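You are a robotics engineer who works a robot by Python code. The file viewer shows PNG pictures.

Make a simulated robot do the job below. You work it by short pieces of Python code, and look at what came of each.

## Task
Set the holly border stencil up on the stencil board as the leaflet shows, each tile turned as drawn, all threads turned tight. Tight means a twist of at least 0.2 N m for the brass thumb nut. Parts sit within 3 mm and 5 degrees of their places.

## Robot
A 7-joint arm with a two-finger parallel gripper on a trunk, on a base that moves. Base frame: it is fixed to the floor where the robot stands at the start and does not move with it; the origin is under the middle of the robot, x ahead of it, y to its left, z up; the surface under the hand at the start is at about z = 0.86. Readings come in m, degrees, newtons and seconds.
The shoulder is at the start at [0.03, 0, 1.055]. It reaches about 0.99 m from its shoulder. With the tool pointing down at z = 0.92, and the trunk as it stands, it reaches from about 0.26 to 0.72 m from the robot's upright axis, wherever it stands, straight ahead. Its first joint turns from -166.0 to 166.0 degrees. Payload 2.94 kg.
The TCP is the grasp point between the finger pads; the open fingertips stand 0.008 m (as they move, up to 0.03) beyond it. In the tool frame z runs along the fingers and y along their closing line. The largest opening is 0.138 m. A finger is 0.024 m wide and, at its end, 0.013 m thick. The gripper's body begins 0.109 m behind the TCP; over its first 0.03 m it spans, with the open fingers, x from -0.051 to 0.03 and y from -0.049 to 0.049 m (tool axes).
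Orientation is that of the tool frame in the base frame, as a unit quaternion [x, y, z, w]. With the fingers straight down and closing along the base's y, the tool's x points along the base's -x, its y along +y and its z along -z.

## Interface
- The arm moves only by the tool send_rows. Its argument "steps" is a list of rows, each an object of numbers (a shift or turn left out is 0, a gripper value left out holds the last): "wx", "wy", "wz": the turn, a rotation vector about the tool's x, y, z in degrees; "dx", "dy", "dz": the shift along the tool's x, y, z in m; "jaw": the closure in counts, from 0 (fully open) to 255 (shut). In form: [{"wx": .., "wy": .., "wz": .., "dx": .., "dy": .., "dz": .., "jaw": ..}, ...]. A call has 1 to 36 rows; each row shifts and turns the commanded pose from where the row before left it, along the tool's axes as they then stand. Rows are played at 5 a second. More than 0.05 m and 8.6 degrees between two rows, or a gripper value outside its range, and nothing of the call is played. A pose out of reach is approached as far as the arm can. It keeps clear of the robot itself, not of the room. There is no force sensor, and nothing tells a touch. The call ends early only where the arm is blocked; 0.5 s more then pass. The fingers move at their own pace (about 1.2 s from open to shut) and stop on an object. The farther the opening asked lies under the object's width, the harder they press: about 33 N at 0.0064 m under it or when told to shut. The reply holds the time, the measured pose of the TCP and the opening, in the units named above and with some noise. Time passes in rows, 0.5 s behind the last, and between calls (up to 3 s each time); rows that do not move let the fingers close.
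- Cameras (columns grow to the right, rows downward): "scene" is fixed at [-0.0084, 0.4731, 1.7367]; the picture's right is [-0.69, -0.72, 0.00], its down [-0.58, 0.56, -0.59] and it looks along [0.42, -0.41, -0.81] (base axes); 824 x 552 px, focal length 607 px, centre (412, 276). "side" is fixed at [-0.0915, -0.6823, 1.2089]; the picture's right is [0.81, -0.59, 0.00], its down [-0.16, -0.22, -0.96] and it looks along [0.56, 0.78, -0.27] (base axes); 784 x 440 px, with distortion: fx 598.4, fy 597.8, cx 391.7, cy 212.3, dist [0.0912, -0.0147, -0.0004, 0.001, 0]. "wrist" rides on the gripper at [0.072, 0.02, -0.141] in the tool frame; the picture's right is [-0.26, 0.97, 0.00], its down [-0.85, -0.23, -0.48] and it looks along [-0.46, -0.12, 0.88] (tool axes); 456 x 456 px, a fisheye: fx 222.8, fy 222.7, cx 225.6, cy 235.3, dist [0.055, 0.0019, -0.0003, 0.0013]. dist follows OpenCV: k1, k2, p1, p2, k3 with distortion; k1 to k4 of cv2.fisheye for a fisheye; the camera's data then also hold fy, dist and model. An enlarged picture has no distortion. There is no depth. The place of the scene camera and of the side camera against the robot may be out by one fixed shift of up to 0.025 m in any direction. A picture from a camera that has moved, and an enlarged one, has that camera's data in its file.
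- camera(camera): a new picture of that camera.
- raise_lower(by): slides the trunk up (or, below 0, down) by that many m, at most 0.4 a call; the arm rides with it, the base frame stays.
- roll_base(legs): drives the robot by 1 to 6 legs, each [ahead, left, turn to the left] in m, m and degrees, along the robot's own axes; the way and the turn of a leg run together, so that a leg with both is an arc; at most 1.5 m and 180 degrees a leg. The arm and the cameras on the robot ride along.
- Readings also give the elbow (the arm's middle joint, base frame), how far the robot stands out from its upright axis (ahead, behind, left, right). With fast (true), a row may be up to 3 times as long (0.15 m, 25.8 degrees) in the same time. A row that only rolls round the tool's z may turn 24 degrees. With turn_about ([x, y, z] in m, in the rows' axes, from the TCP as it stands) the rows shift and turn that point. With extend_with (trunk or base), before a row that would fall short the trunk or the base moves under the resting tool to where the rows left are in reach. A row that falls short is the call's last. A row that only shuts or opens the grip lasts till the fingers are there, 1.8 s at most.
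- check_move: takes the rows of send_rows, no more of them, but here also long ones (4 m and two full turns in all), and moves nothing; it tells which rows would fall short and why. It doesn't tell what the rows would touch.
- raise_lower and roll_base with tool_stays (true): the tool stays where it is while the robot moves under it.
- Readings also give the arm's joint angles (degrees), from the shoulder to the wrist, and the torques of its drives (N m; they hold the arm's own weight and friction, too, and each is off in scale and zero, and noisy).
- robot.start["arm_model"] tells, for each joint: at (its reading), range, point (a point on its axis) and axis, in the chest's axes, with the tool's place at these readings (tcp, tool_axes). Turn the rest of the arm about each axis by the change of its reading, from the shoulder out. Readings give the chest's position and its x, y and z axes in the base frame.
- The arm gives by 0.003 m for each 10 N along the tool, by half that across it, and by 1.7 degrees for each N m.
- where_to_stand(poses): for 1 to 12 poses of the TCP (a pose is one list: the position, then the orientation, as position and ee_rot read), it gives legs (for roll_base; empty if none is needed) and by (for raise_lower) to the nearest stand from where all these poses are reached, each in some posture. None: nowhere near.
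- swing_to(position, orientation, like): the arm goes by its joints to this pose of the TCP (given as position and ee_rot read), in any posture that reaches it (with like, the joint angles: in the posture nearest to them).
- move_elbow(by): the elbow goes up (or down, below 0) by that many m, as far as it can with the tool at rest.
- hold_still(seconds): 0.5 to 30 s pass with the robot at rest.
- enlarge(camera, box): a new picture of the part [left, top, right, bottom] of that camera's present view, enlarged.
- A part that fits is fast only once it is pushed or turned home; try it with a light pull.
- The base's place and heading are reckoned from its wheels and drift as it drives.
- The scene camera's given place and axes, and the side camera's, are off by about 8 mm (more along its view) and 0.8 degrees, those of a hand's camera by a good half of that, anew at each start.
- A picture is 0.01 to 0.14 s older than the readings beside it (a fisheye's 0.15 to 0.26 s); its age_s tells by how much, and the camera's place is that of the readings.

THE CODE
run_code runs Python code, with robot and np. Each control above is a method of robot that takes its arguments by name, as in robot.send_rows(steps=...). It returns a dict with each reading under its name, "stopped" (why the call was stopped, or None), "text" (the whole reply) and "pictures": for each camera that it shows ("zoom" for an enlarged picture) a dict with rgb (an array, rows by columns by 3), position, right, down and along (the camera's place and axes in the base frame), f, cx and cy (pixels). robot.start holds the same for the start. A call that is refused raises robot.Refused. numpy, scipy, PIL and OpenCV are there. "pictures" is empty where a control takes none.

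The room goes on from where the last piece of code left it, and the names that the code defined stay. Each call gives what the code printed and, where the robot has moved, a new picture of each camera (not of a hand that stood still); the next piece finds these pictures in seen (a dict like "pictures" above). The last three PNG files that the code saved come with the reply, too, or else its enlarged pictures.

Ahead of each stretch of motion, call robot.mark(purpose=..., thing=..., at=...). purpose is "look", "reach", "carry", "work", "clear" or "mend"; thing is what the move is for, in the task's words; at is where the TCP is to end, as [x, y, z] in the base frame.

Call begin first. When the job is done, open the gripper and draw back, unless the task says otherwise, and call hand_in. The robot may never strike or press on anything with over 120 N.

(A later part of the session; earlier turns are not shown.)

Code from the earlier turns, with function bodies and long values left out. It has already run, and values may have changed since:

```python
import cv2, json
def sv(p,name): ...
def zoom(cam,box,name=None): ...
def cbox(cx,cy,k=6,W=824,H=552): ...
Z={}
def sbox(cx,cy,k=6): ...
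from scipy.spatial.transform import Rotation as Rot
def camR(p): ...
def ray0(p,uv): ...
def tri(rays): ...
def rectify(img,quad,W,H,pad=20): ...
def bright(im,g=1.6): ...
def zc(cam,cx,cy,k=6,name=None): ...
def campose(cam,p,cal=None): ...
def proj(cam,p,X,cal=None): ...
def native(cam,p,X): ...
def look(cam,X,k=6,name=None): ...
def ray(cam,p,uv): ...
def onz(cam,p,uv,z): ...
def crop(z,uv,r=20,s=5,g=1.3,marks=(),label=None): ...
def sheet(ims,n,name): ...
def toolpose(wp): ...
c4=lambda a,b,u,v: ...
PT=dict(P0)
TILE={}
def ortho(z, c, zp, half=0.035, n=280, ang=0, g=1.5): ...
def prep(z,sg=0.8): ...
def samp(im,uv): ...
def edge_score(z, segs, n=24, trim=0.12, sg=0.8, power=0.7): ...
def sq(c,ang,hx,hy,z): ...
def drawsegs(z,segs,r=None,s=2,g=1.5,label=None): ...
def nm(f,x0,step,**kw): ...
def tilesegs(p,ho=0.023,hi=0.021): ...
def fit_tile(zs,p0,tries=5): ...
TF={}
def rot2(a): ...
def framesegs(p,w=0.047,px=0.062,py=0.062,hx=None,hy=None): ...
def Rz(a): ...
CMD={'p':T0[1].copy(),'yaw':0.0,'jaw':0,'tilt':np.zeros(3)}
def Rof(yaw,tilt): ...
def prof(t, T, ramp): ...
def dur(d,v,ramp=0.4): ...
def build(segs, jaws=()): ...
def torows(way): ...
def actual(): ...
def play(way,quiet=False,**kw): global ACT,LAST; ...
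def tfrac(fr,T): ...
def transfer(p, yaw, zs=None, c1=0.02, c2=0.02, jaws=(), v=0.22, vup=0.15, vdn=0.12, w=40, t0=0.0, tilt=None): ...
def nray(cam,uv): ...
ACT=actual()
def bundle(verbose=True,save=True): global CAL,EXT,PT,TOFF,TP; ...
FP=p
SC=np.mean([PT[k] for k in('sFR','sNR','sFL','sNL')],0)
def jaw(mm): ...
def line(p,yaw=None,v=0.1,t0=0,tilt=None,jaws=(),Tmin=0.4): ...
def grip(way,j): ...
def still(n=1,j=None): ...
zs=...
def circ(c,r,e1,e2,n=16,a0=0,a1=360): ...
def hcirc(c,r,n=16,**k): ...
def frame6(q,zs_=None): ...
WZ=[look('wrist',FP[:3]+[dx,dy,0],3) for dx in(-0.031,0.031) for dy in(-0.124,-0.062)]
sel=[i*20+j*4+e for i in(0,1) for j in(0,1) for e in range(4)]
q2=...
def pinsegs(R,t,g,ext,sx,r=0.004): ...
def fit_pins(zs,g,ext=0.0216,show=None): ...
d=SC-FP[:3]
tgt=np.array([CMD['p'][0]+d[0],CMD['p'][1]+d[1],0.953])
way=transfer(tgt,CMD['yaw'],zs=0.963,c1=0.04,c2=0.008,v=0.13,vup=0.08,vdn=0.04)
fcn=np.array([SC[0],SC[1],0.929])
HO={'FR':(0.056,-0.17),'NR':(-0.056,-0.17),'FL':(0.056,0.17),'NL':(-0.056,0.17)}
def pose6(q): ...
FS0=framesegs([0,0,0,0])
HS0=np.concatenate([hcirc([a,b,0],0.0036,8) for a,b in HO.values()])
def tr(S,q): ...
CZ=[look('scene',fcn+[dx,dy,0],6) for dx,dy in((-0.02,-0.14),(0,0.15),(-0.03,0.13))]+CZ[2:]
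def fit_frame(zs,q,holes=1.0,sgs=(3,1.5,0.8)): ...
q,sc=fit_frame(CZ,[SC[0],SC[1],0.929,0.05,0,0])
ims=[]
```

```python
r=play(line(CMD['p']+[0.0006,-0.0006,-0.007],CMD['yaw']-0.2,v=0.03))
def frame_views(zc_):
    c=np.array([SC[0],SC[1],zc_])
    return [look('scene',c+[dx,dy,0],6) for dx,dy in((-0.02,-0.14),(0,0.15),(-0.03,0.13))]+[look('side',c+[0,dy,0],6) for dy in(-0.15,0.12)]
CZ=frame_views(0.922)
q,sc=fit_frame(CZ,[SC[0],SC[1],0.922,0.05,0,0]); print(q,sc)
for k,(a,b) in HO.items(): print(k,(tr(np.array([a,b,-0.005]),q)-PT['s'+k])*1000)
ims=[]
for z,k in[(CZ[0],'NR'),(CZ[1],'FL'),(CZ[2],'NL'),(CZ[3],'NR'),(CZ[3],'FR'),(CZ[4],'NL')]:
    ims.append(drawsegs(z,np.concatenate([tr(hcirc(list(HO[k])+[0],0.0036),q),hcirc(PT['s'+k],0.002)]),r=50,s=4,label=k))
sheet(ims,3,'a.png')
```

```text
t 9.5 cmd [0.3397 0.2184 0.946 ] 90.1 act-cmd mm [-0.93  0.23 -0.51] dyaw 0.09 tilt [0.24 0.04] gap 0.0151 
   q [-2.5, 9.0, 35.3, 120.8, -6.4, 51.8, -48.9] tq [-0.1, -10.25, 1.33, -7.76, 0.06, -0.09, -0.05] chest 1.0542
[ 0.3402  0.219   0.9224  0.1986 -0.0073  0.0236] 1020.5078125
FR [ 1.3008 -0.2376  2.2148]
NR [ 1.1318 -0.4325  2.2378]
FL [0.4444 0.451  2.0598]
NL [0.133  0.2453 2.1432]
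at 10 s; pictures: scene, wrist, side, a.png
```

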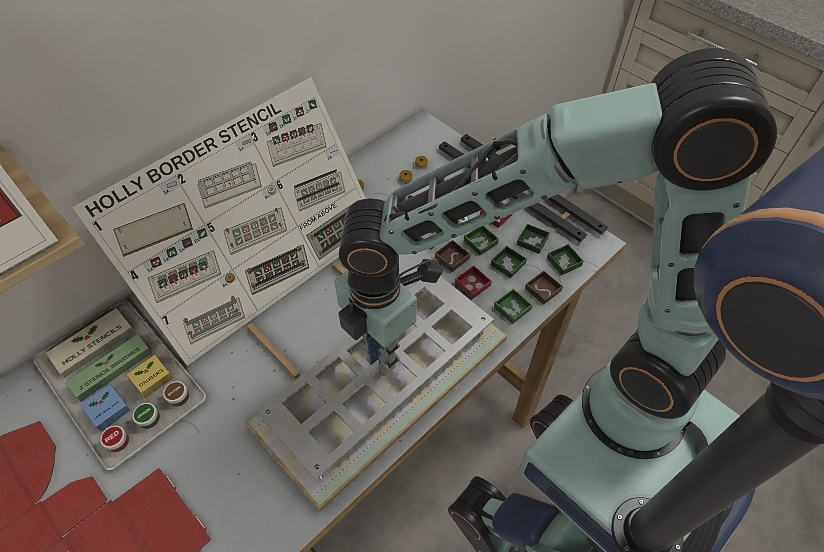

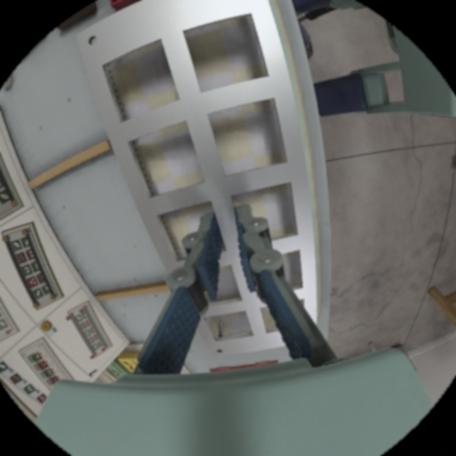

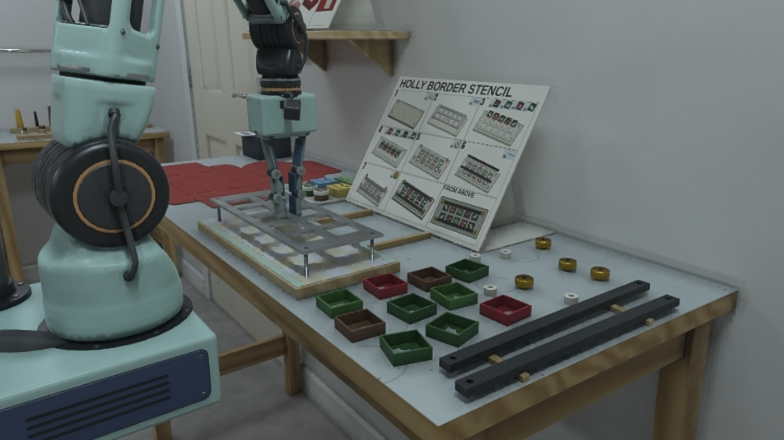

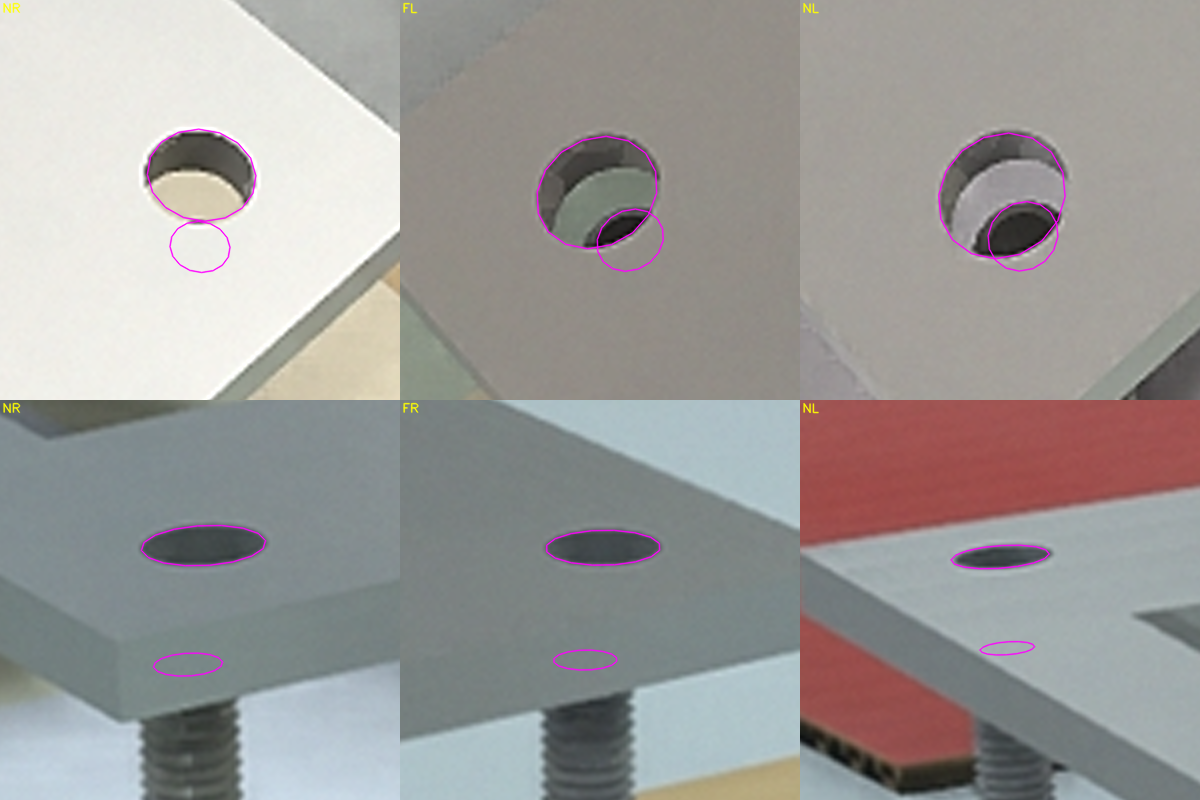

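```python
way=build([([-0.0007,0,0],-0.2,0,0.4),([0,0,-0.005],0,0.2,0.8)])
r=play(way)
CZ=frame_views(0.917)
q,sc=fit_frame(CZ,[SC[0],SC[1],0.9175,0.05,0,0]); print(q,sc)
for k,(a,b) in HO.items(): print(k,(tr(np.array([a,b,-0.005]),q)-PT['s'+k])*1000)
ims=[]
for z,k in[(CZ[0],'NR'),(CZ[1],'FL'),(CZ[2],'NL'),(CZ[3],'NR'),(CZ[3],'FR'),(CZ[4],'NL')]:
    ims.append(drawsegs(z,np.concatenate([tr(hcirc(list(HO[k])+[0],0.0036),q),hcirc(PT['s'+k],0.002)]),r=50,s=4,label=k))
sheet(ims,3,'a.png')
```

```text
t 10.9 cmd [0.339  0.2184 0.941 ] 89.9 act-cmd mm [ 0.16 -1.16 -1.07] dyaw -0.11 tilt [ 0.14 -0.16] gap 0.0151 
   q [-2.8, 9.5, 35.2, 121.2, -6.9, 51.0, -47.9] tq [-0.01, -9.57, 0.96, -8.2, 0.1, 0.02, 0.02] chest 1.0542
[ 0.339   0.2192  0.9172 -0.1175 -0.0446  0.0064] 1060.4451904296875
FR [-0.8553 -0.3946 -2.8879]
NR [-1.0248  0.0285 -2.8988]
FL [ 0.1641  0.2952 -3.2644]
NL [-0.1478  0.7075 -3.2148]
at 11 s; pictures: scene, wrist, side, a.png
```

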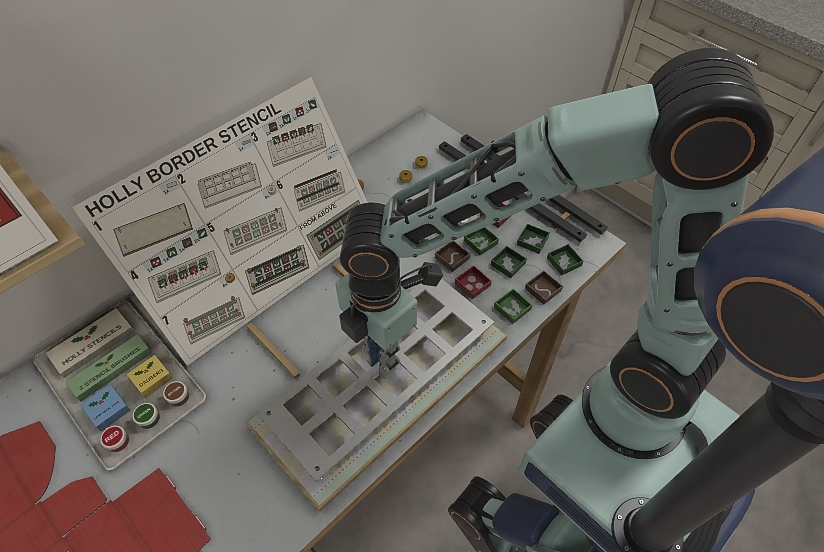

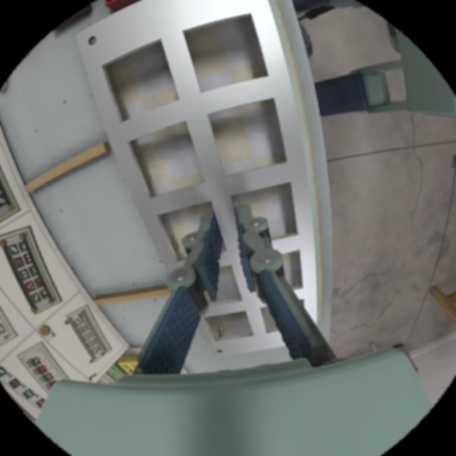

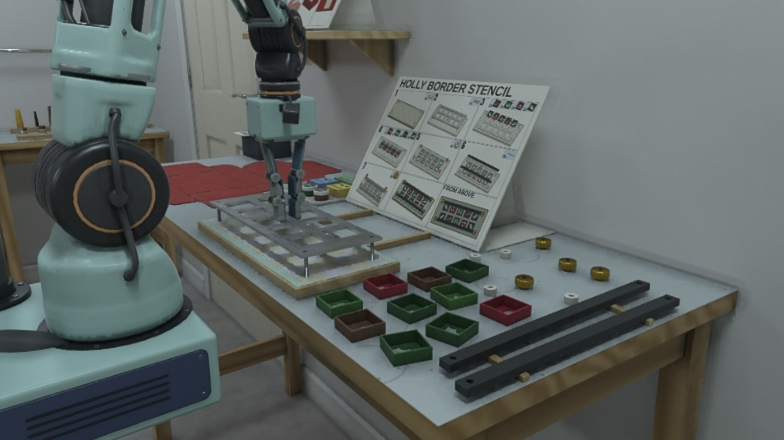

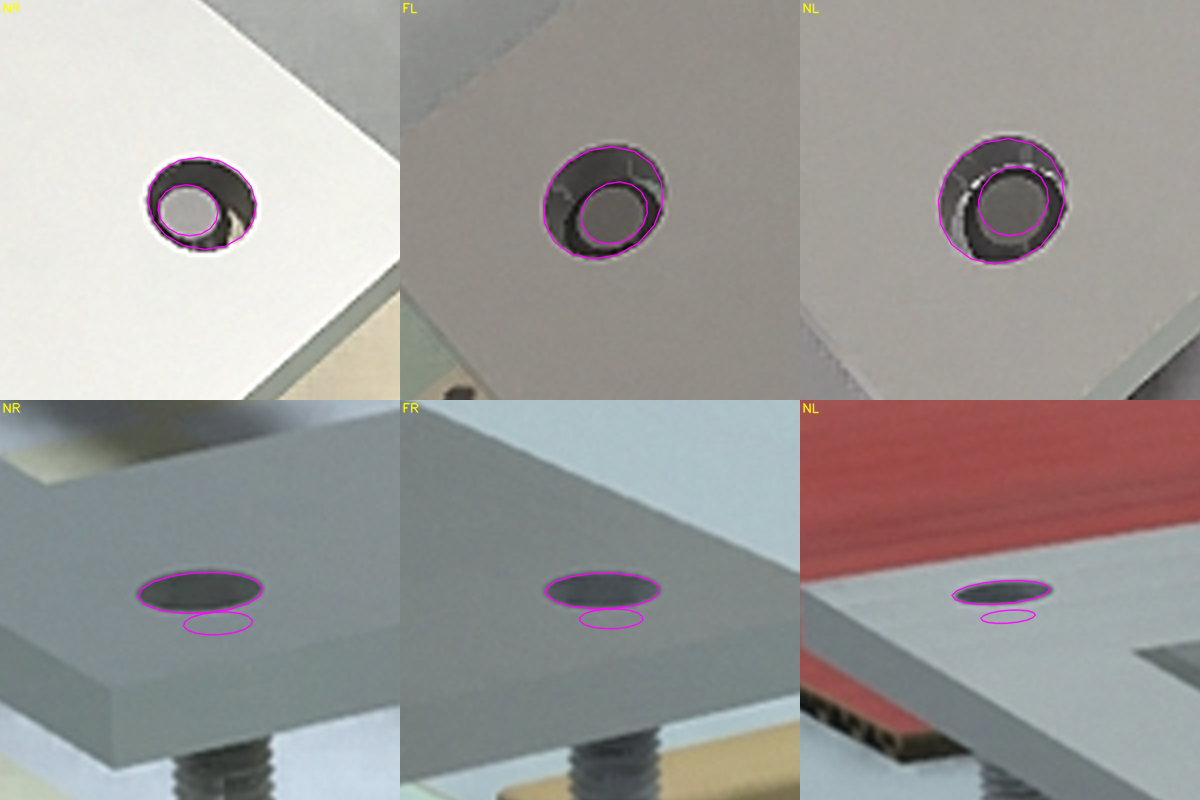

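```python
r=play(line([0.3393,0.2183,0.9079],90.0,v=0.04))
CZ=frame_views(0.8845)
q,sc=fit_frame(CZ,[SC[0],SC[1],0.8845,0.05,0,0]); print(q,sc)
sv(CZ[3],'a.png')
for k,t in TILE.items():
    zs=[Z[a+k] for a in('c_','s_','w_')]
    p,sc=fit_tile(zs,TF[k]+[-0.0004,0.0002,0.0003,0],2); TF[k]=p; print(k,p,round(sc))
```

```text
t 12.3 cmd [0.3393 0.2183 0.9079] 90.0 act-cmd mm [0.45 0.81 0.95] dyaw -0.23 tilt [ 0.16 -0.15] gap 0.0151 
   q [-4.4, 13.3, 34.2, 123.3, -10.3, 45.8, -44.8] tq [0.44, -10.51, 1.44, -6.83, 0.09, -0.13, -0.06] chest 1.0542
[ 0.3392  0.22    0.8845 -0.0855 -0.0528 -0.0679] 1116.0616455078125
G1 [ 0.5013 -0.048   0.8763  8.4177] 213
R2 [ 0.4478 -0.1775  0.8762  4.3511] 240
S1 [ 0.4233 -0.1064  0.8763 -5.5008] 236
B1 [ 0.4346 -0.0405  0.8763 -0.7033] 221
G2 [ 0.3539 -0.1037  0.8763  4.3112] 207
G3 [ 0.3576 -0.1782  0.8762 16.679 ] 216
G4 [  0.2859  -0.1815   0.8761 -15.8068] 224
R1 [ 0.3682 -0.0241  0.8763 -3.5613] 224
B2 [ 0.2737 -0.1049  0.8763 -4.112 ] 222
S2 [ 0.2858 -0.0359  0.8764 -3.697 ] 212
at 12 s; pictures: scene, wrist, side, a.png
```

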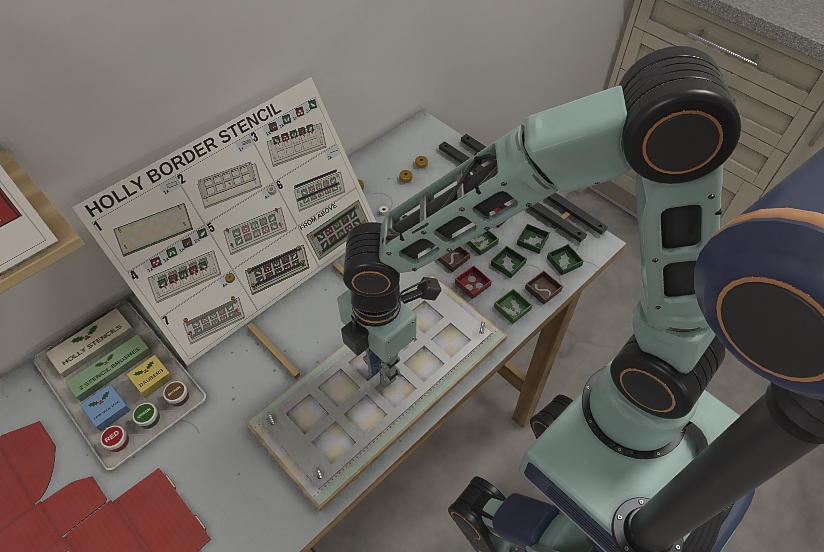

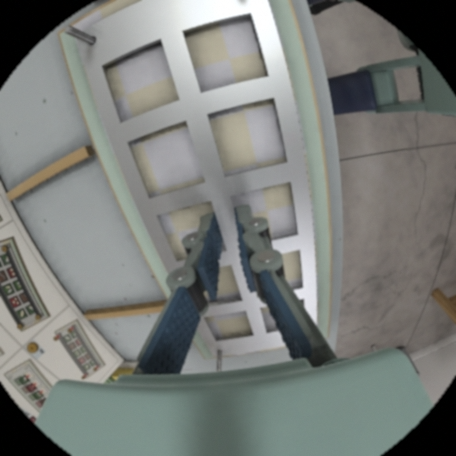

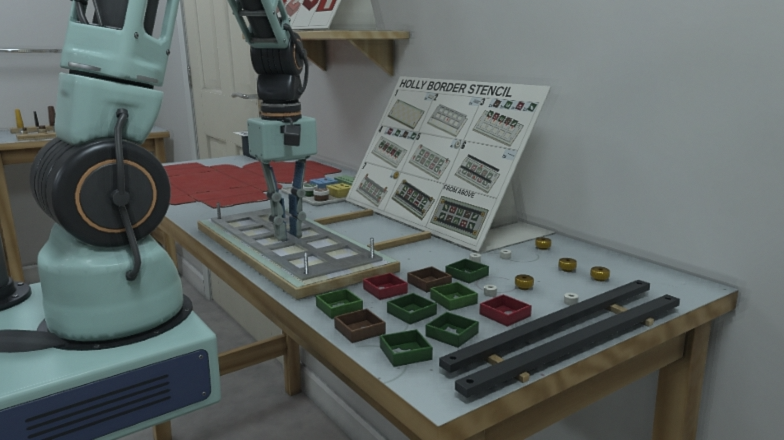

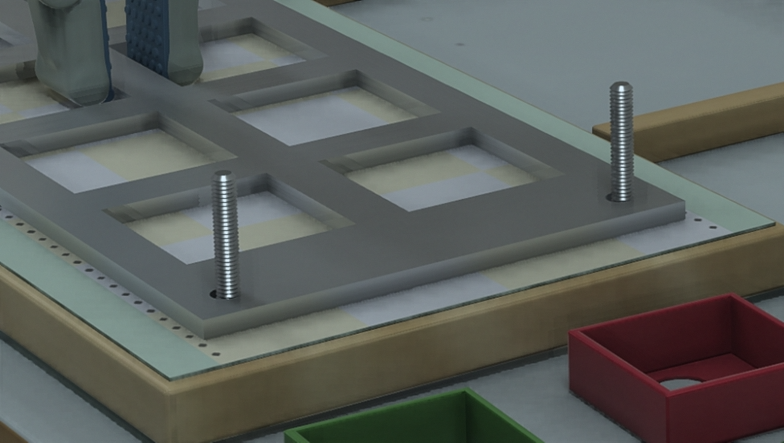

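```python
FRM=q.copy()
def poly_dist(A,B):
    def pd(p,a,b):
        t=np.clip((p-a)@(b-a)/((b-a)@(b-a)),0,1); return np.linalg.norm(p-a-t*(b-a))
    if cv2.intersectConvexConvex(np.float32(A*1000),np.float32(B*1000))[0]>0: return -0.001
    return min(min(pd(p,Q[i],Q[(i+1)%len(Q)]) for p in P for i in range(len(Q))) for P,Q in((A,B),(B,A)))
def rect(c,ang,hx,hy): return sq(c,ang,hx,hy,0)[:,0,:2]
OB={k:rect(TF[k],TF[k][3],0.023,0.023) for k in TF}
for k in('sp1','sp2','sp3','sp4'): OB[k]=hcirc(PT[k],0.009,12)[:,0,:2]
PT['nut4']=onz('side',Z['sd5'],(305.7,78.1),0.8764)
for k in('nut1','nut2','nut3','nut4'): OB[k]=hcirc(PT[k],0.0125,12)[:,0,:2]
for k in('bar1','bar2'):
    a,b=PT[k+'n'],PT[k+'f']; OB[k]=rect((a+b)/2,np.degrees(np.arctan2(*(b-a)[[1,0]])),0.182,0.009)
OB['board']=rect(SC,0,0.088,0.2)
def clearance(c,yaw,gap,skip=()):
    out=[]
    for s_ in(1,-1):
        F=rect(np.array(c[:2])+rot2(yaw)@[0,s_*(gap/2+0.0065)],yaw,0.012,0.0065)
        d=sorted((poly_dist(F,P),k) for k,P in OB.items() if k not in skip); out.append('%s %.1f'%(d[0][1],d[0][0]*1000))
    return out
for k in TF: print(k,'along y',clearance(TF[k],TF[k][3],0.052,[k]),' along x',clearance(TF[k],TF[k][3]+90,0.052,[k]))
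```

```text
G1 along y ['B1 26.6', 'sp3 24.2']  along x ['B1 3.4', 'sp1 16.6']
R2 along y ['S1 7.1', 'bar1 13.9']  along x ['G3 23.6', 'sp3 35.9']
S1 along y ['B1 3.2', 'R2 9.2']  along x ['G2 5.6', 'sp3 9.9']
B1 along y ['board 20.3', 'S1 3.8']  along x ['R1 4.7', 'G1 1.5']
G2 along y ['R1 17.1', 'G3 8.8']  along x ['B2 16.6', 'S1 5.9']
G3 along y ['G2 10.9', 'bar1 13.6']  along x ['G4 5.8', 'R2 26.3']
G4 along y ['B2 11.8', 'bar1 12.0']  along x ['B2 32.8', 'G3 7.3']
R1 along y ['board 3.4', 'G2 15.5']  along x ['S2 19.4', 'B1 4.1']
B2 along y ['S2 7.6', 'G4 9.3']  along x ['S2 36.1', 'G2 16.7']
S2 along y ['board 15.2', 'B2 7.7']  along x ['B2 34.5', 'R1 19.4']
at 12 s; pictures: none, as the robot has not moved
```

```python
ZS=0.966; ZT=0.8979
robot.mark(purpose='clear',thing='stencil frame',at=[float(CMD['p'][0]),float(CMD['p'][1]),0.93])
r=play(still(1,jaw(28)),quiet=True)
t=TF['G1']
robot.mark(purpose='reach',thing='holly leaf tile',at=[float(t[0]),float(t[1]),ZT])
way=transfer([t[0],t[1],ZT+0.016],90+t[3],zs=0.96,c1=0.025,c2=0.015,jaws=[(-0.001,jaw(52))])
print(np.array([list(w[0])+[w[3]] for w in way]))
r=play(way)
def rel_tile(k,p0=None):
    zs=[look('wrist',TF[k][:3],3)]
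    p,sc=fit_tile(zs,TF[k] if p0 is None else p0,2); return p,sc,zs[0]
p,sc,z=rel_tile('G1'); true=ACT[0]+(TF['G1'][:3]-p[:3])
print(p,sc,'true-cmd',(true-CMD['p'])*1000,'yaw',ACT[1]+TF['G1'][3]-p[3]-CMD['yaw'])
sheet([drawsegs(z,tilesegs(p),s=2),bright(look('scene',t[:3]+[0,0,0.01])['rgb'])],2,'a.png')
```

```text
[[  0.3393   0.2183   0.9136 203.3   ]
 [  0.3393   0.2183   0.9377 158.9   ]
 [  0.3456   0.208    0.9576 158.9   ]
 [  0.3659   0.1745   0.96   158.9   ]
 [  0.3888   0.1369   0.96   158.9   ]
 [  0.4117   0.0994   0.96   158.9   ]
 [  0.4345   0.0618   0.96   158.9   ]
 [  0.4574   0.0242   0.96   158.9   ]
 [  0.4803  -0.0134   0.9597 158.9   ]
 [  0.498   -0.0426   0.9492 158.9   ]
 [  0.5013  -0.048    0.9269 158.9   ]
 [  0.5013  -0.048    0.9146 158.9   ]
 [  0.5013  -0.048    0.9139 158.9   ]]
t 15.9 cmd [ 0.5013 -0.048   0.9139] 98.42 act-cmd mm [-0.6   1.1  -0.29] dyaw -0.19 tilt [ 0.23 -0.01] gap 0.0523 
   q [23.7, 24.9, 22.3, 104.3, -11.4, 53.0, -94.7] tq [0.07, -14.66, 1.47, -6.88, -0.06, -0.11, -0.03] chest 1.0547
[ 0.4997 -0.0459  0.8716  8.4524] 51.558448791503906 true-cmd [ 1.0038 -1.0197  4.3873] yaw -0.22668071501627196
at 16 s; pictures: scene, wrist, side, a.png
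```

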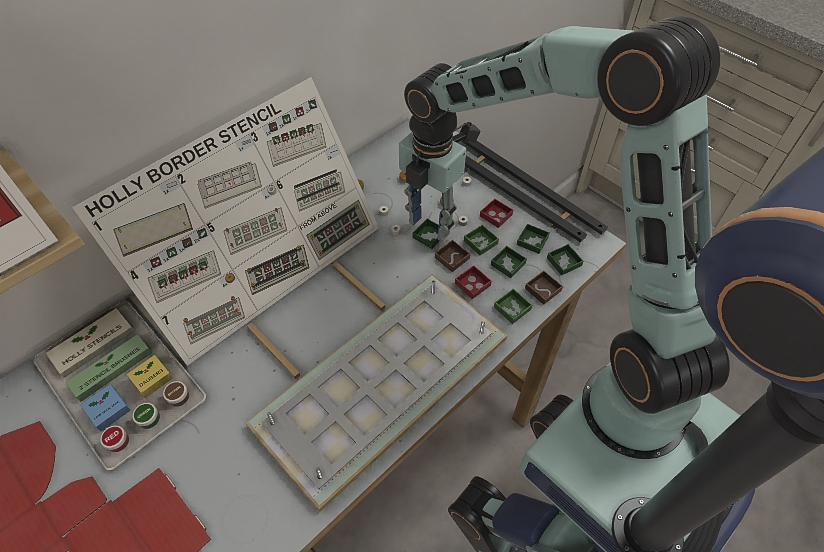

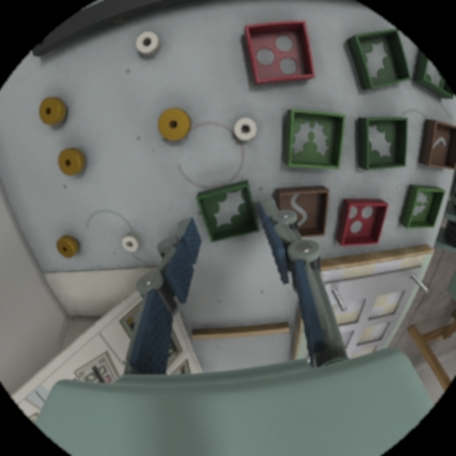

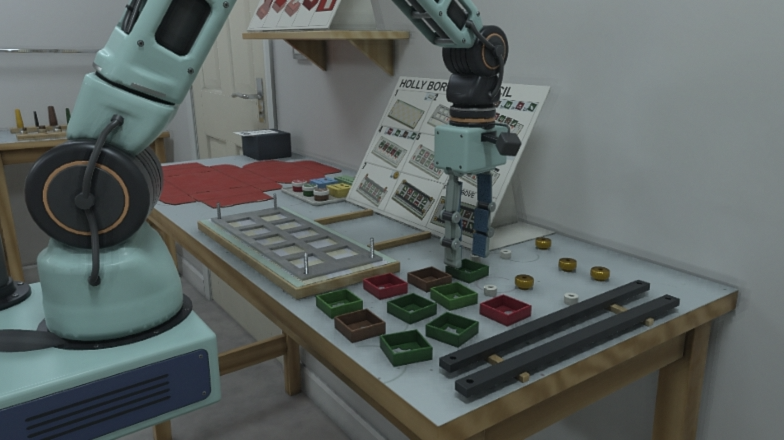

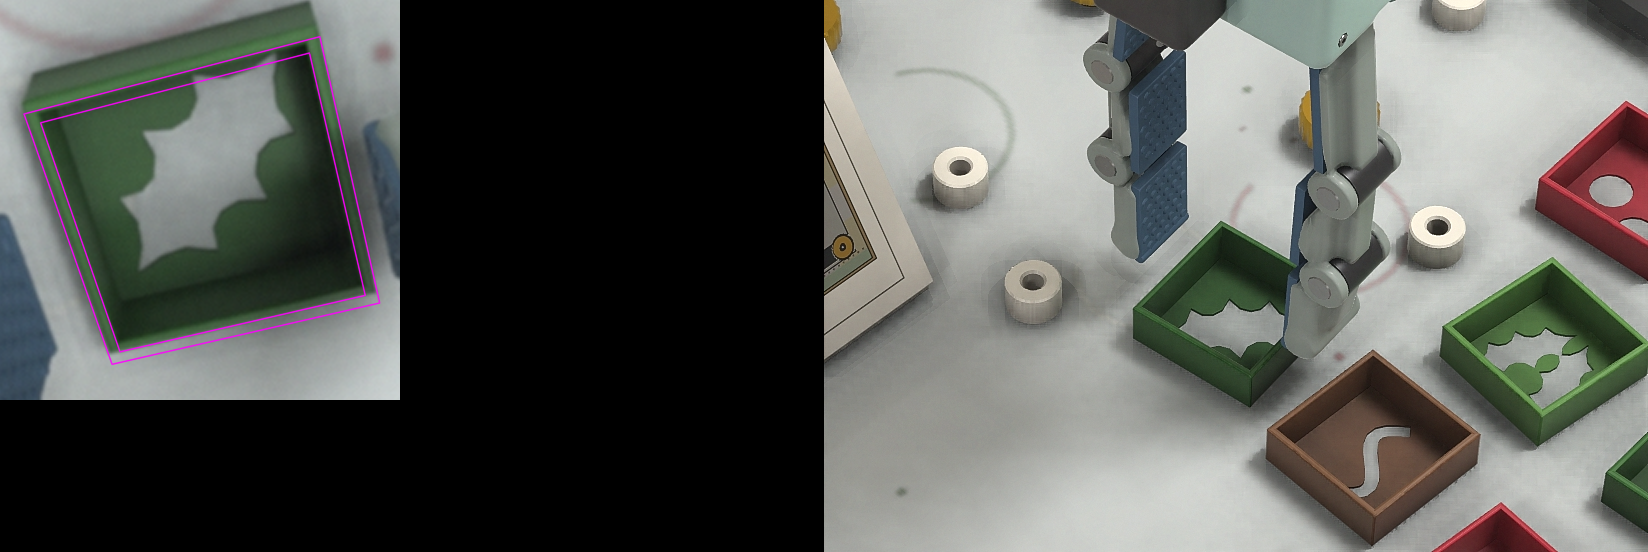

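```python
def localize(pairs,six=True):
    # pairs: (wrist zoom, world segs). returns true tool pose (R,t) and the correction
    c=ACT[0]+[0,0,-0.03]
    def mv(S,q): return (S-c)@Rot.from_rotvec(np.radians(q[3:6])).as_matrix().T+c+q[:3]
    f=lambda q,sg:sum(edge_score(z,mv(S,q),sg=sg,n=10) for z,S in pairs)
    g=[np.array([a,b,h,0,0,0.]) for a in np.arange(-3,3.1,0.75)*1e-3 for b in np.arange(-3,3.1,0.75)*1e-3 for h in(-0.001,0.001)]
    q=max(g,key=lambda q:f(q,2.0))
    for sg in(2.0,0.8): q,sc=nm(lambda q:f(q,sg),q,[0.0004]*3+[0.15]*3,maxfev=350)
    D=Rot.from_rotvec(np.radians(q[3:6])).as_matrix()
    return D.T@ACT[3],D.T@(ACT[0]-c-q[:3])+c,q,sc
def show_pose(R,t,label=''):
    M=R@Rof(CMD['yaw'],np.zeros(3)).T; print(label,'true-cmd mm',np.round((t-CMD['p'])*1000,2),'tilt,dyaw',np.round(np.degrees(Rot.from_matrix(M).as_rotvec()),2))
pairs=[(look('wrist',TF[k][:3],4),tilesegs(TF[k])) for k in('G1','S1','R2','R1','G2','G3')]
R,t,qq,sc=localize(pairs); print(qq,sc); show_pose(R,t,'wrist')
def fit_pins(zs,g,ext=0.0216,show=None,R=None):
    R=Rof(CMD['yaw'],CMD['tilt']) if R is None else R; t=CMD['p']; sx=[1 if (campose(z['cam'],z)[1]-t)@R[:,0]>0 else -1 for z in zs]
    f=lambda q,sg:sum(edge_score(z,pinsegs(R,q[:3],q[3],ext,s_,0.0043),sg=sg,n=2,trim=0.25,power=0.4) for z,s_ in zip(zs,sx))
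    G=[np.r_[t+np.array([a,b,c])*1e-3,g] for a in np.arange(-1.5,1.6,0.5) for b in np.arange(-1.5,1.6,0.5) for c in np.arange(-1.5,1.6,0.5)]
    q=max(G,key=lambda q:f(q,1.2)); q,sc=nm(lambda q:f(q,0.8),q,[0.0003]*4,maxfev=200)
    if show: sheet([drawsegs(z,pinsegs(R,q[:3],q[3],ext,s_,0.0043),r=150,s=2,g=1.8) for z,s_ in zip(zs,sx)],2,show)
    return q,sc
zs=[look(c,CMD['p'],6) for c in('scene','side')]
qp,sc=fit_pins(zs,0.052,show='a.png'); print('pins',(qp[:3]-CMD['p'])*1000,qp[3], 'reading',(np.array(LAST['position'])-CMD['p'])*1000)
```

```text
[-0.0014  0.0002 -0.0045 -0.0499 -0.1817 -0.032 ] 402.074951171875
wrist true-cmd mm [0.94 0.86 4.16] tilt,dyaw [ 0.28  0.17 -0.16]
pins [0.4404 0.8088 0.5878] 0.05198187822314915 reading [-1.9253  0.4011 -0.5   ]
at 16 s; pictures: a.png
```

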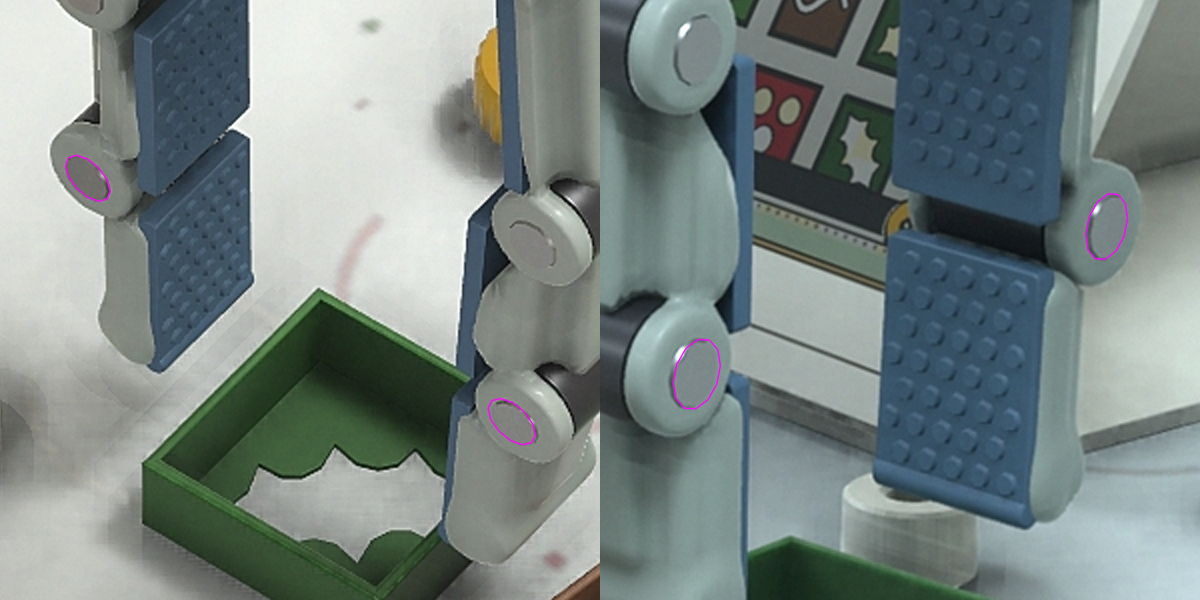

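```python
LAST=robot.hold_still(seconds=0.5); ACT=actual(); print(LAST['time'],(ACT[0]-CMD['p'])*1000,(np.array(LAST['position'])-CMD['p'])*1000)
pairs=[(look('wrist',TF[k][:3],4),tilesegs(TF[k])) for k in('G1','S1','R2','R1','G2','G3')]
R,t,qq,sc=localize(pairs); print(qq,sc); show_pose(R,t,'wrist')
zs=[look(c,CMD['p'],6) for c in('scene','side')]
qp,sc=fit_pins(zs,0.052); print('pins',(qp[:3]-CMD['p'])*1000,qp[3])
```

```text
16.4 [-0.5626  1.2863  0.1636] [-1.9253  0.6011  0.    ]
[-0.0013 -0.0003 -0.0001  0.2408  0.0719 -0.0736] 400.33526611328125
wrist true-cmd mm [0.69 1.67 0.28] tilt,dyaw [-0.05 -0.19 -0.11]
pins [0.5507 1.3464 0.6122] 0.052790445994224465
at 16 s; pictures: scene, wrist, side, 174_zoom.png, 175_zoom.png, 176_zoom.png
```

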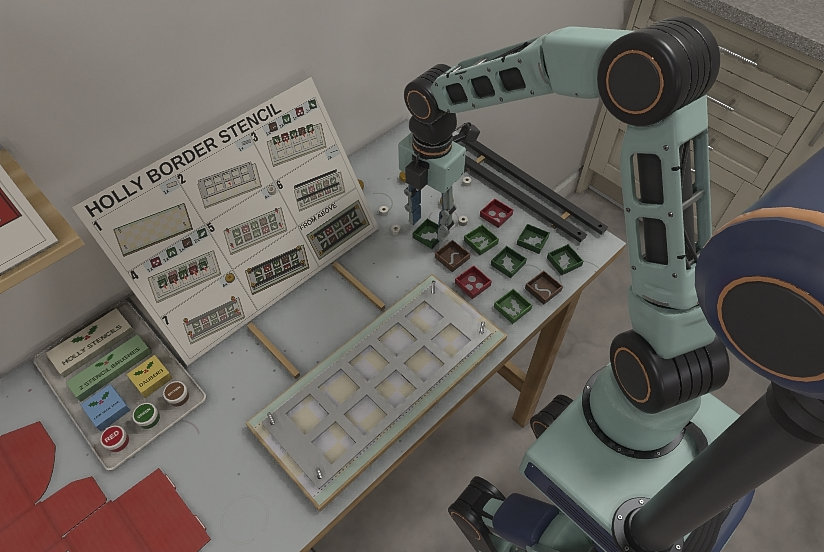

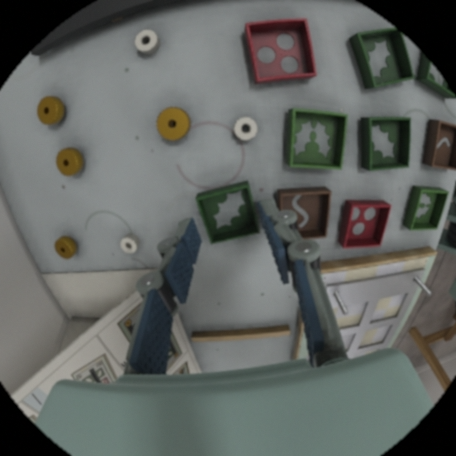

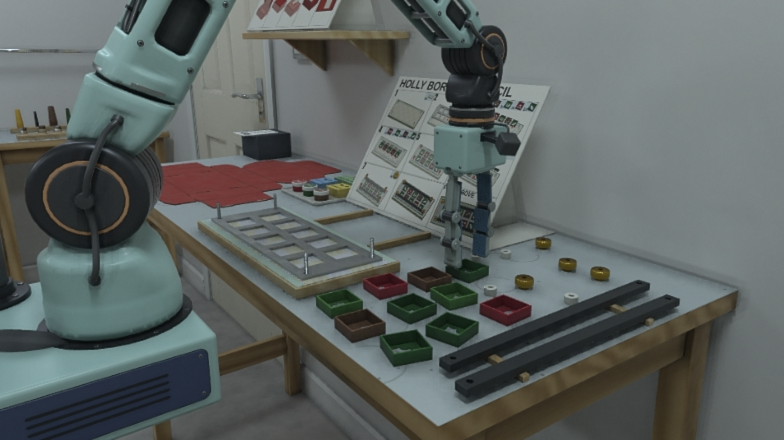

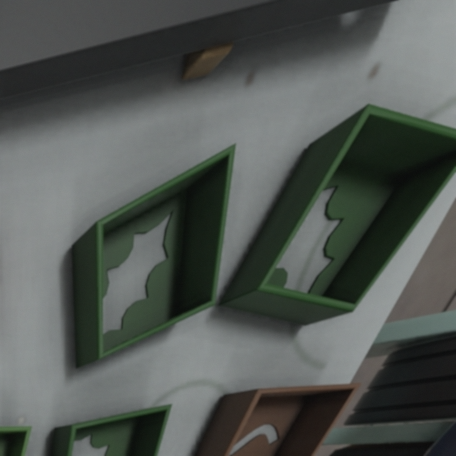

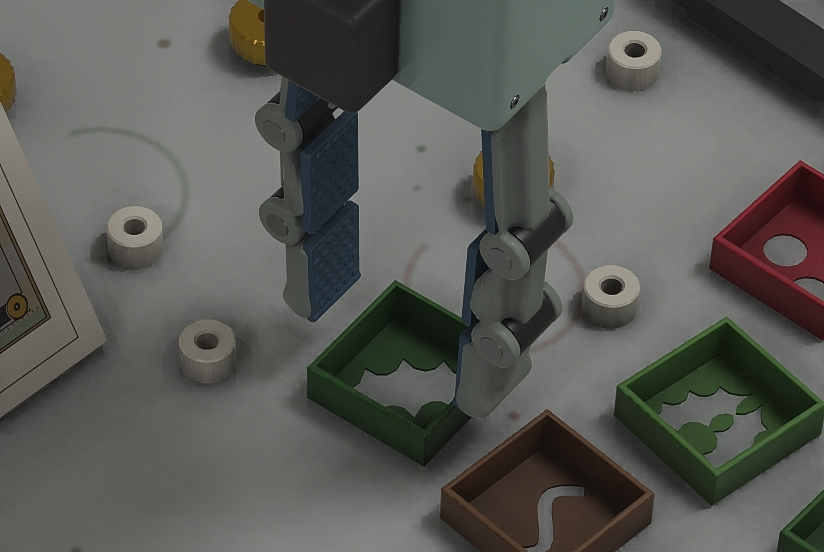

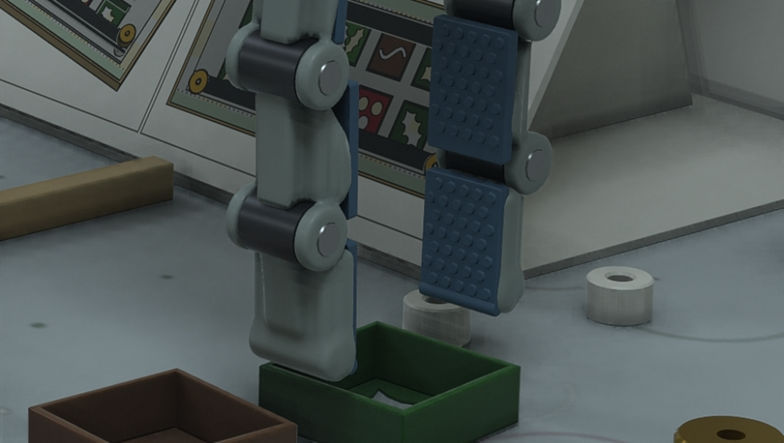

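```python
CZ=frame_views(0.8845)+[look('scene',[SC[0],SC[1],0.8845],6)]
FRM,sc=fit_frame(CZ,FRM,sgs=(1.5,0.8)); print('frame',FRM)
def win(row,j): return tr(np.array([0.031 if row=='F' else -0.031,(3-j)*0.062,0]),FRM)
OFF=np.array([0.0005,0.001,0.0004])
def settle(way,n=2): return way+[way[-1]]*n
t=TF['G1']
way=line([t[0]-0.0003,t[1]-0.0013,ZT-0.0004],90.1+t[3],v=0.06)
r=play(grip(settle(way,1),jaw(42)))
w=win('F',1); ZH=0.9251
robot.mark(purpose='carry',thing='holly leaf tile',at=[float(w[0]),float(w[1]),0.917])
r=play(settle(transfer(np.r_[w[:2],ZH]-OFF,90.1+FRM[3],zs=ZS,c1=0.03,c2=0.015)))
def tile6(q): return tr(tilesegs([0,0,0,0]),q)
def held_views(c): return [look('scene',c,6),look('side',c,6),look('wrist',c,3)]
zs=held_views(np.r_[w[:2],0.897])
sheet([bright(z['rgb']) for z in zs],2,'a.png')
```

```text
frame [ 0.3391  0.22    0.8844 -0.0848 -0.0134  0.0589]
t 18.2 cmd [ 0.501  -0.0493  0.8975] 98.52 act-cmd mm [ 0.57  0.86 -0.36] dyaw -0.25 tilt [ 0.1  -0.07] gap 0.046 
   q [23.5, 26.3, 21.8, 105.3, -12.2, 50.6, -94.3] tq [0.5, -14.34, 1.8, -6.8, 0.06, -0.02, -0.09] chest 1.0547
t 21.7 cmd [0.3698 0.3429 0.9247] 90.02 act-cmd mm [-2.63  0.8  -0.52] dyaw -0.04 tilt [ 0.27 -0.11] gap 0.046 
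   q [-20.4, 26.7, 32.1, 101.9, -16.7, 55.8, -30.8] tq [0.72, -14.43, 2.61, -7.1, 0.08, 0.07, -0.11] chest 1.0547
at 22 s; pictures: scene, wrist, side, a.png
```

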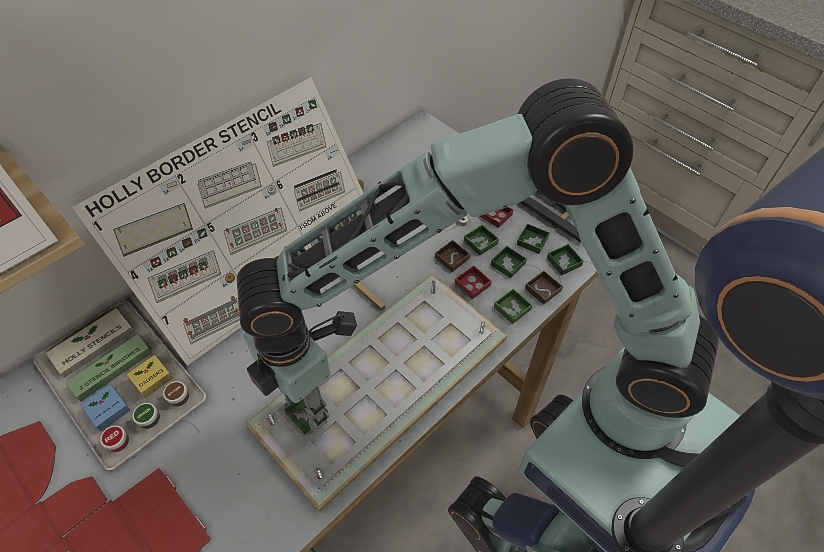

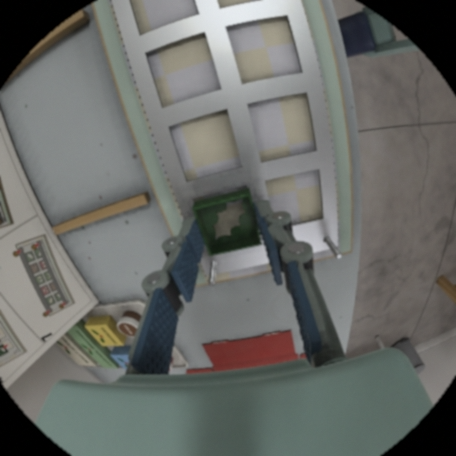

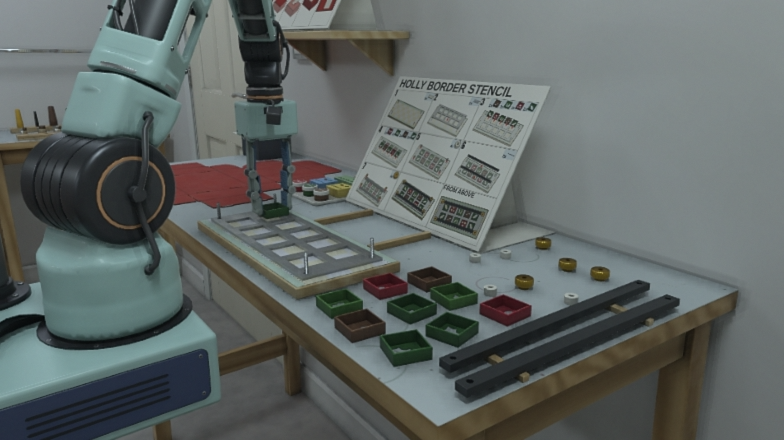

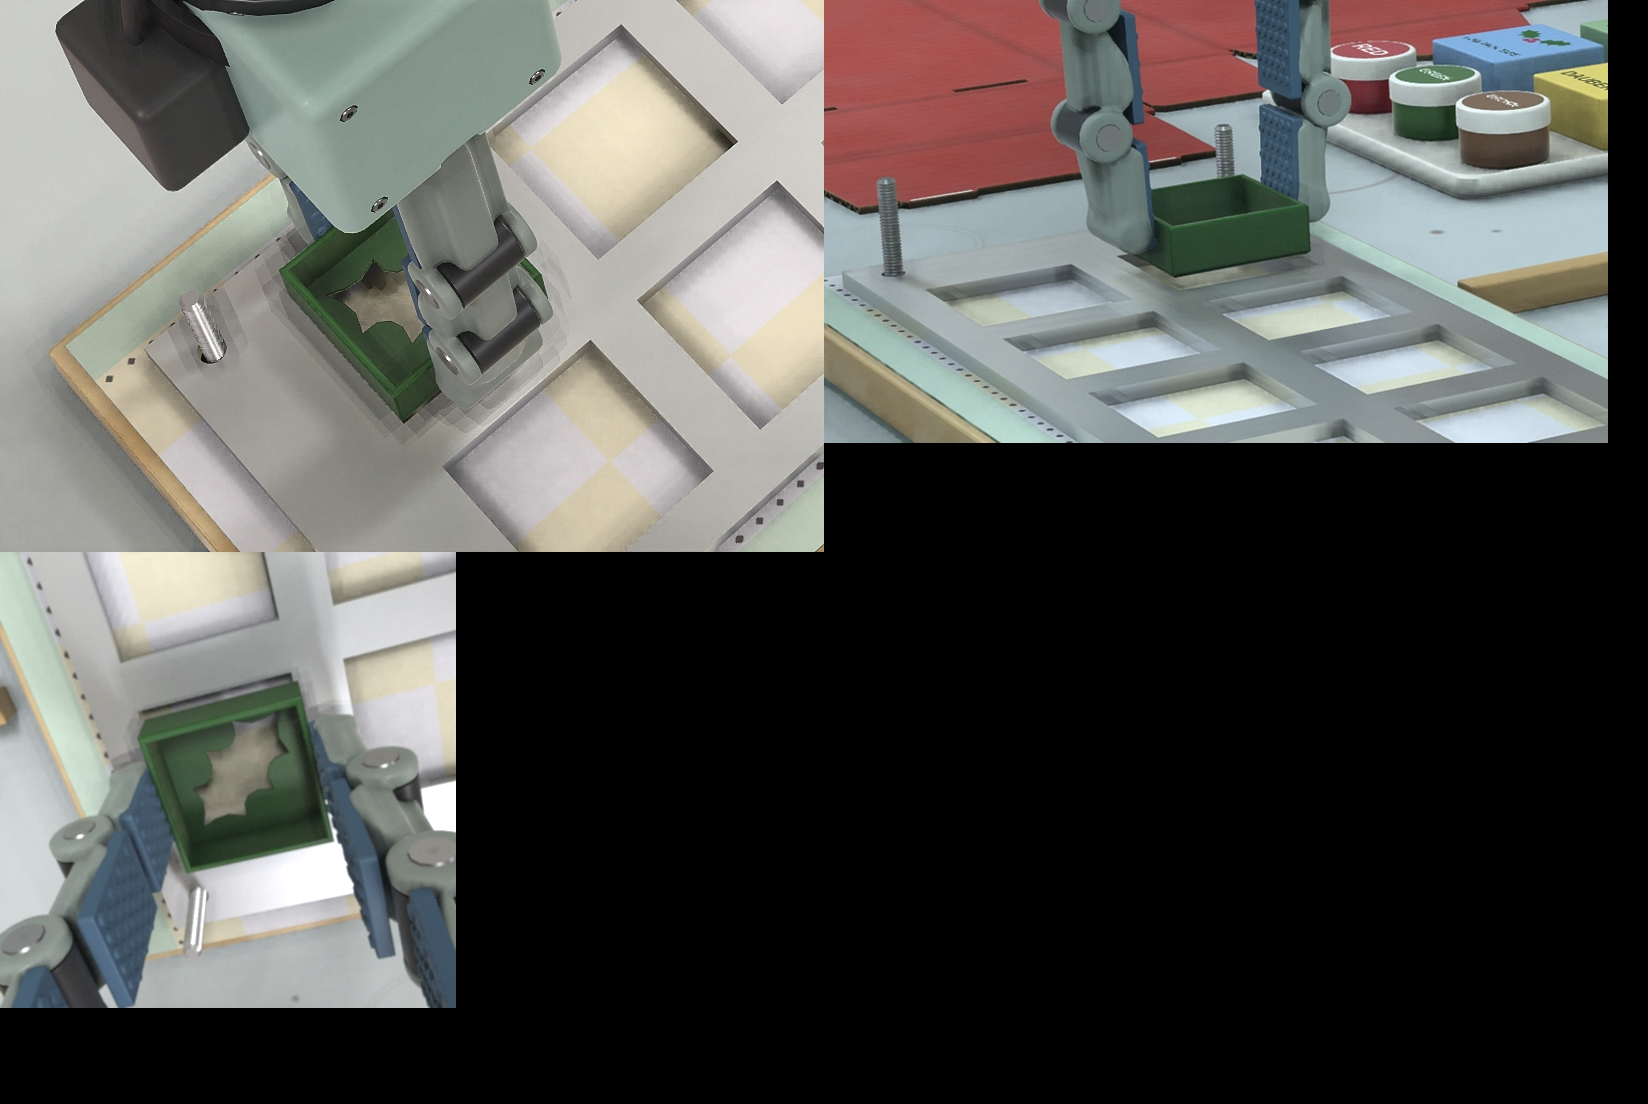

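```python
def tile_model(q,o):
    # rim plus the wall edges that face a camera at o
    S=[tilesegs([0,0,0,0])]; R,t=pose6(q); ol=R.T@(o-t); h=0.023
    bot=sq([0,0],0,h,h,-0.016); vis=[]
    for sg_ in bot:
        m=sg_.mean(0); n=np.r_[m[:2],0]/h; v=(ol-m)@n>0.03; vis.append(v)
        if v: S.append(sg_[None])
    for i in range(4):
        if vis[i]!=vis[i-1]: S.append(np.array([[bot[i,0],bot[i,0]+[0,0,0.016]]]))
    return np.concatenate(S)
def split(S,n=3):
    t=np.linspace(0,1,n+1)[None,:,None]; P=S[:,:1]*(1-t)+S[:,1:]*t
    return np.stack([P[:,:-1],P[:,1:]],2).reshape(-1,2,3)
def fit_held(zs,q0,rng_=2.0,zr=(-0.001,0,0.001),six=True):
    q0=np.array(q0,float); M=[split(tile_model(q0,campose(z['cam'],z)[1]),2) for z in zs]
    f=lambda q,sg:sum(edge_score(z,tr(m,q),sg=sg,n=7,trim=0.1,power=0.6) for z,m in zip(zs,M))
    g=np.arange(-rng_,rng_+0.01,0.5)*1e-3
    G=[q0+[a,b,c,0,0,0] for a in g for b in g for c in zr]
    sc=np.array([f(q,1.5) for q in G]); best=None
    for i in np.argsort(-sc)[:2]:
        q,s_=nm(lambda q:f(np.r_[q,q0[4:]],1.0),G[i][:4],[0.0003]*3+[0.3],maxfev=150)
        q=np.r_[q,q0[4:]]
        if six: q,s_=nm(lambda q:f(q,0.8),q,[0.0002]*3+[0.2,0.3,0.3],maxfev=250)
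        if best is None or s_>best[1]: best=(q,s_)
    return best
def measure_tile(row,j,ztop,show='a.png',wrist=True):
    w=win(row,j); c=np.r_[w[:2],ztop-0.006]; zs=held_views(c)
    q,sc=fit_held(zs[:2],np.r_[w[:2],ztop,FRM[3],0,0]); e=np.r_[(q[:3]-w-[0,0,0.016])*1000,q[3]-FRM[3]]
    print('fixed : off mm (x,y,bottom over frame), yaw',np.round(e,2),'tilt',np.round(q[4:],2),round(sc))
    ims=[drawsegs(z,tr(tile_model(q,campose(z['cam'],z)[1]),q),r=150,s=2) for z in zs[:2]]; e2=None
    if wrist:
        js=[jj for jj in(j-1,j,j+1,j+2) if 1<=jj<=5]; WS=[]
        for rr in'FN':
            for jj in js:
                if (rr,jj) in DONE or (rr,jj)==(row,j): continue
                WS.append(sq(win(rr,jj),FRM[3],0.0235,0.0235,FRM[2]))
        for rr,jj in DONE:
            if abs(jj-j)<=1: WS.append(tr(tilesegs([0,0,0,0]),DONE[rr,jj]))
        WS=np.concatenate(WS); z2=look('wrist',w+[0,-0.04,0],2)
        R,t,qq,s2=localize([(z2,WS),(zs[2],WS)])
        D=R@ACT[3].T; qn=np.r_[D.T@(q[:3]-t)+ACT[0],q[3]+qq[5],q[4]+qq[3],q[5]+qq[4]]
        qw,s3=fit_held(zs[2:],qn,1.0,(0,),six=False); pw=D@(qw[:3]-ACT[0])+t
        o=D@(campose('wrist',zs[2])[1]-ACT[0])+t; pw=o+(pw-o)*(q[2]-o[2])/(pw[2]-o[2])
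        e2=np.r_[(pw-w-[0,0,0.016])*1000,qw[3]-qq[5]-FRM[3]]; print('wrist : off',np.round(e2,2),round(s3)); show_pose(R,t,'tool')
        ims.append(drawsegs(zs[2],tr(tile_model(qw,campose('wrist',zs[2])[1]),qw),r=150,s=2))
    if show: sheet(ims,3,show)
    return q,e,e2
DONE={}
q,e,e2=measure_tile('F',1,0.9035)
```

```text
fixed : off mm (x,y,bottom over frame), yaw [-1.66  1.    3.91  0.13] tilt [-0.44  0.27] 219
wrist : off [-1.82  1.09  3.91  0.05] 124
tool true-cmd mm [-1.22  1.47  0.36] tilt,dyaw [ 0.23 -0.27 -0.09]
at 22 s; pictures: a.png
```

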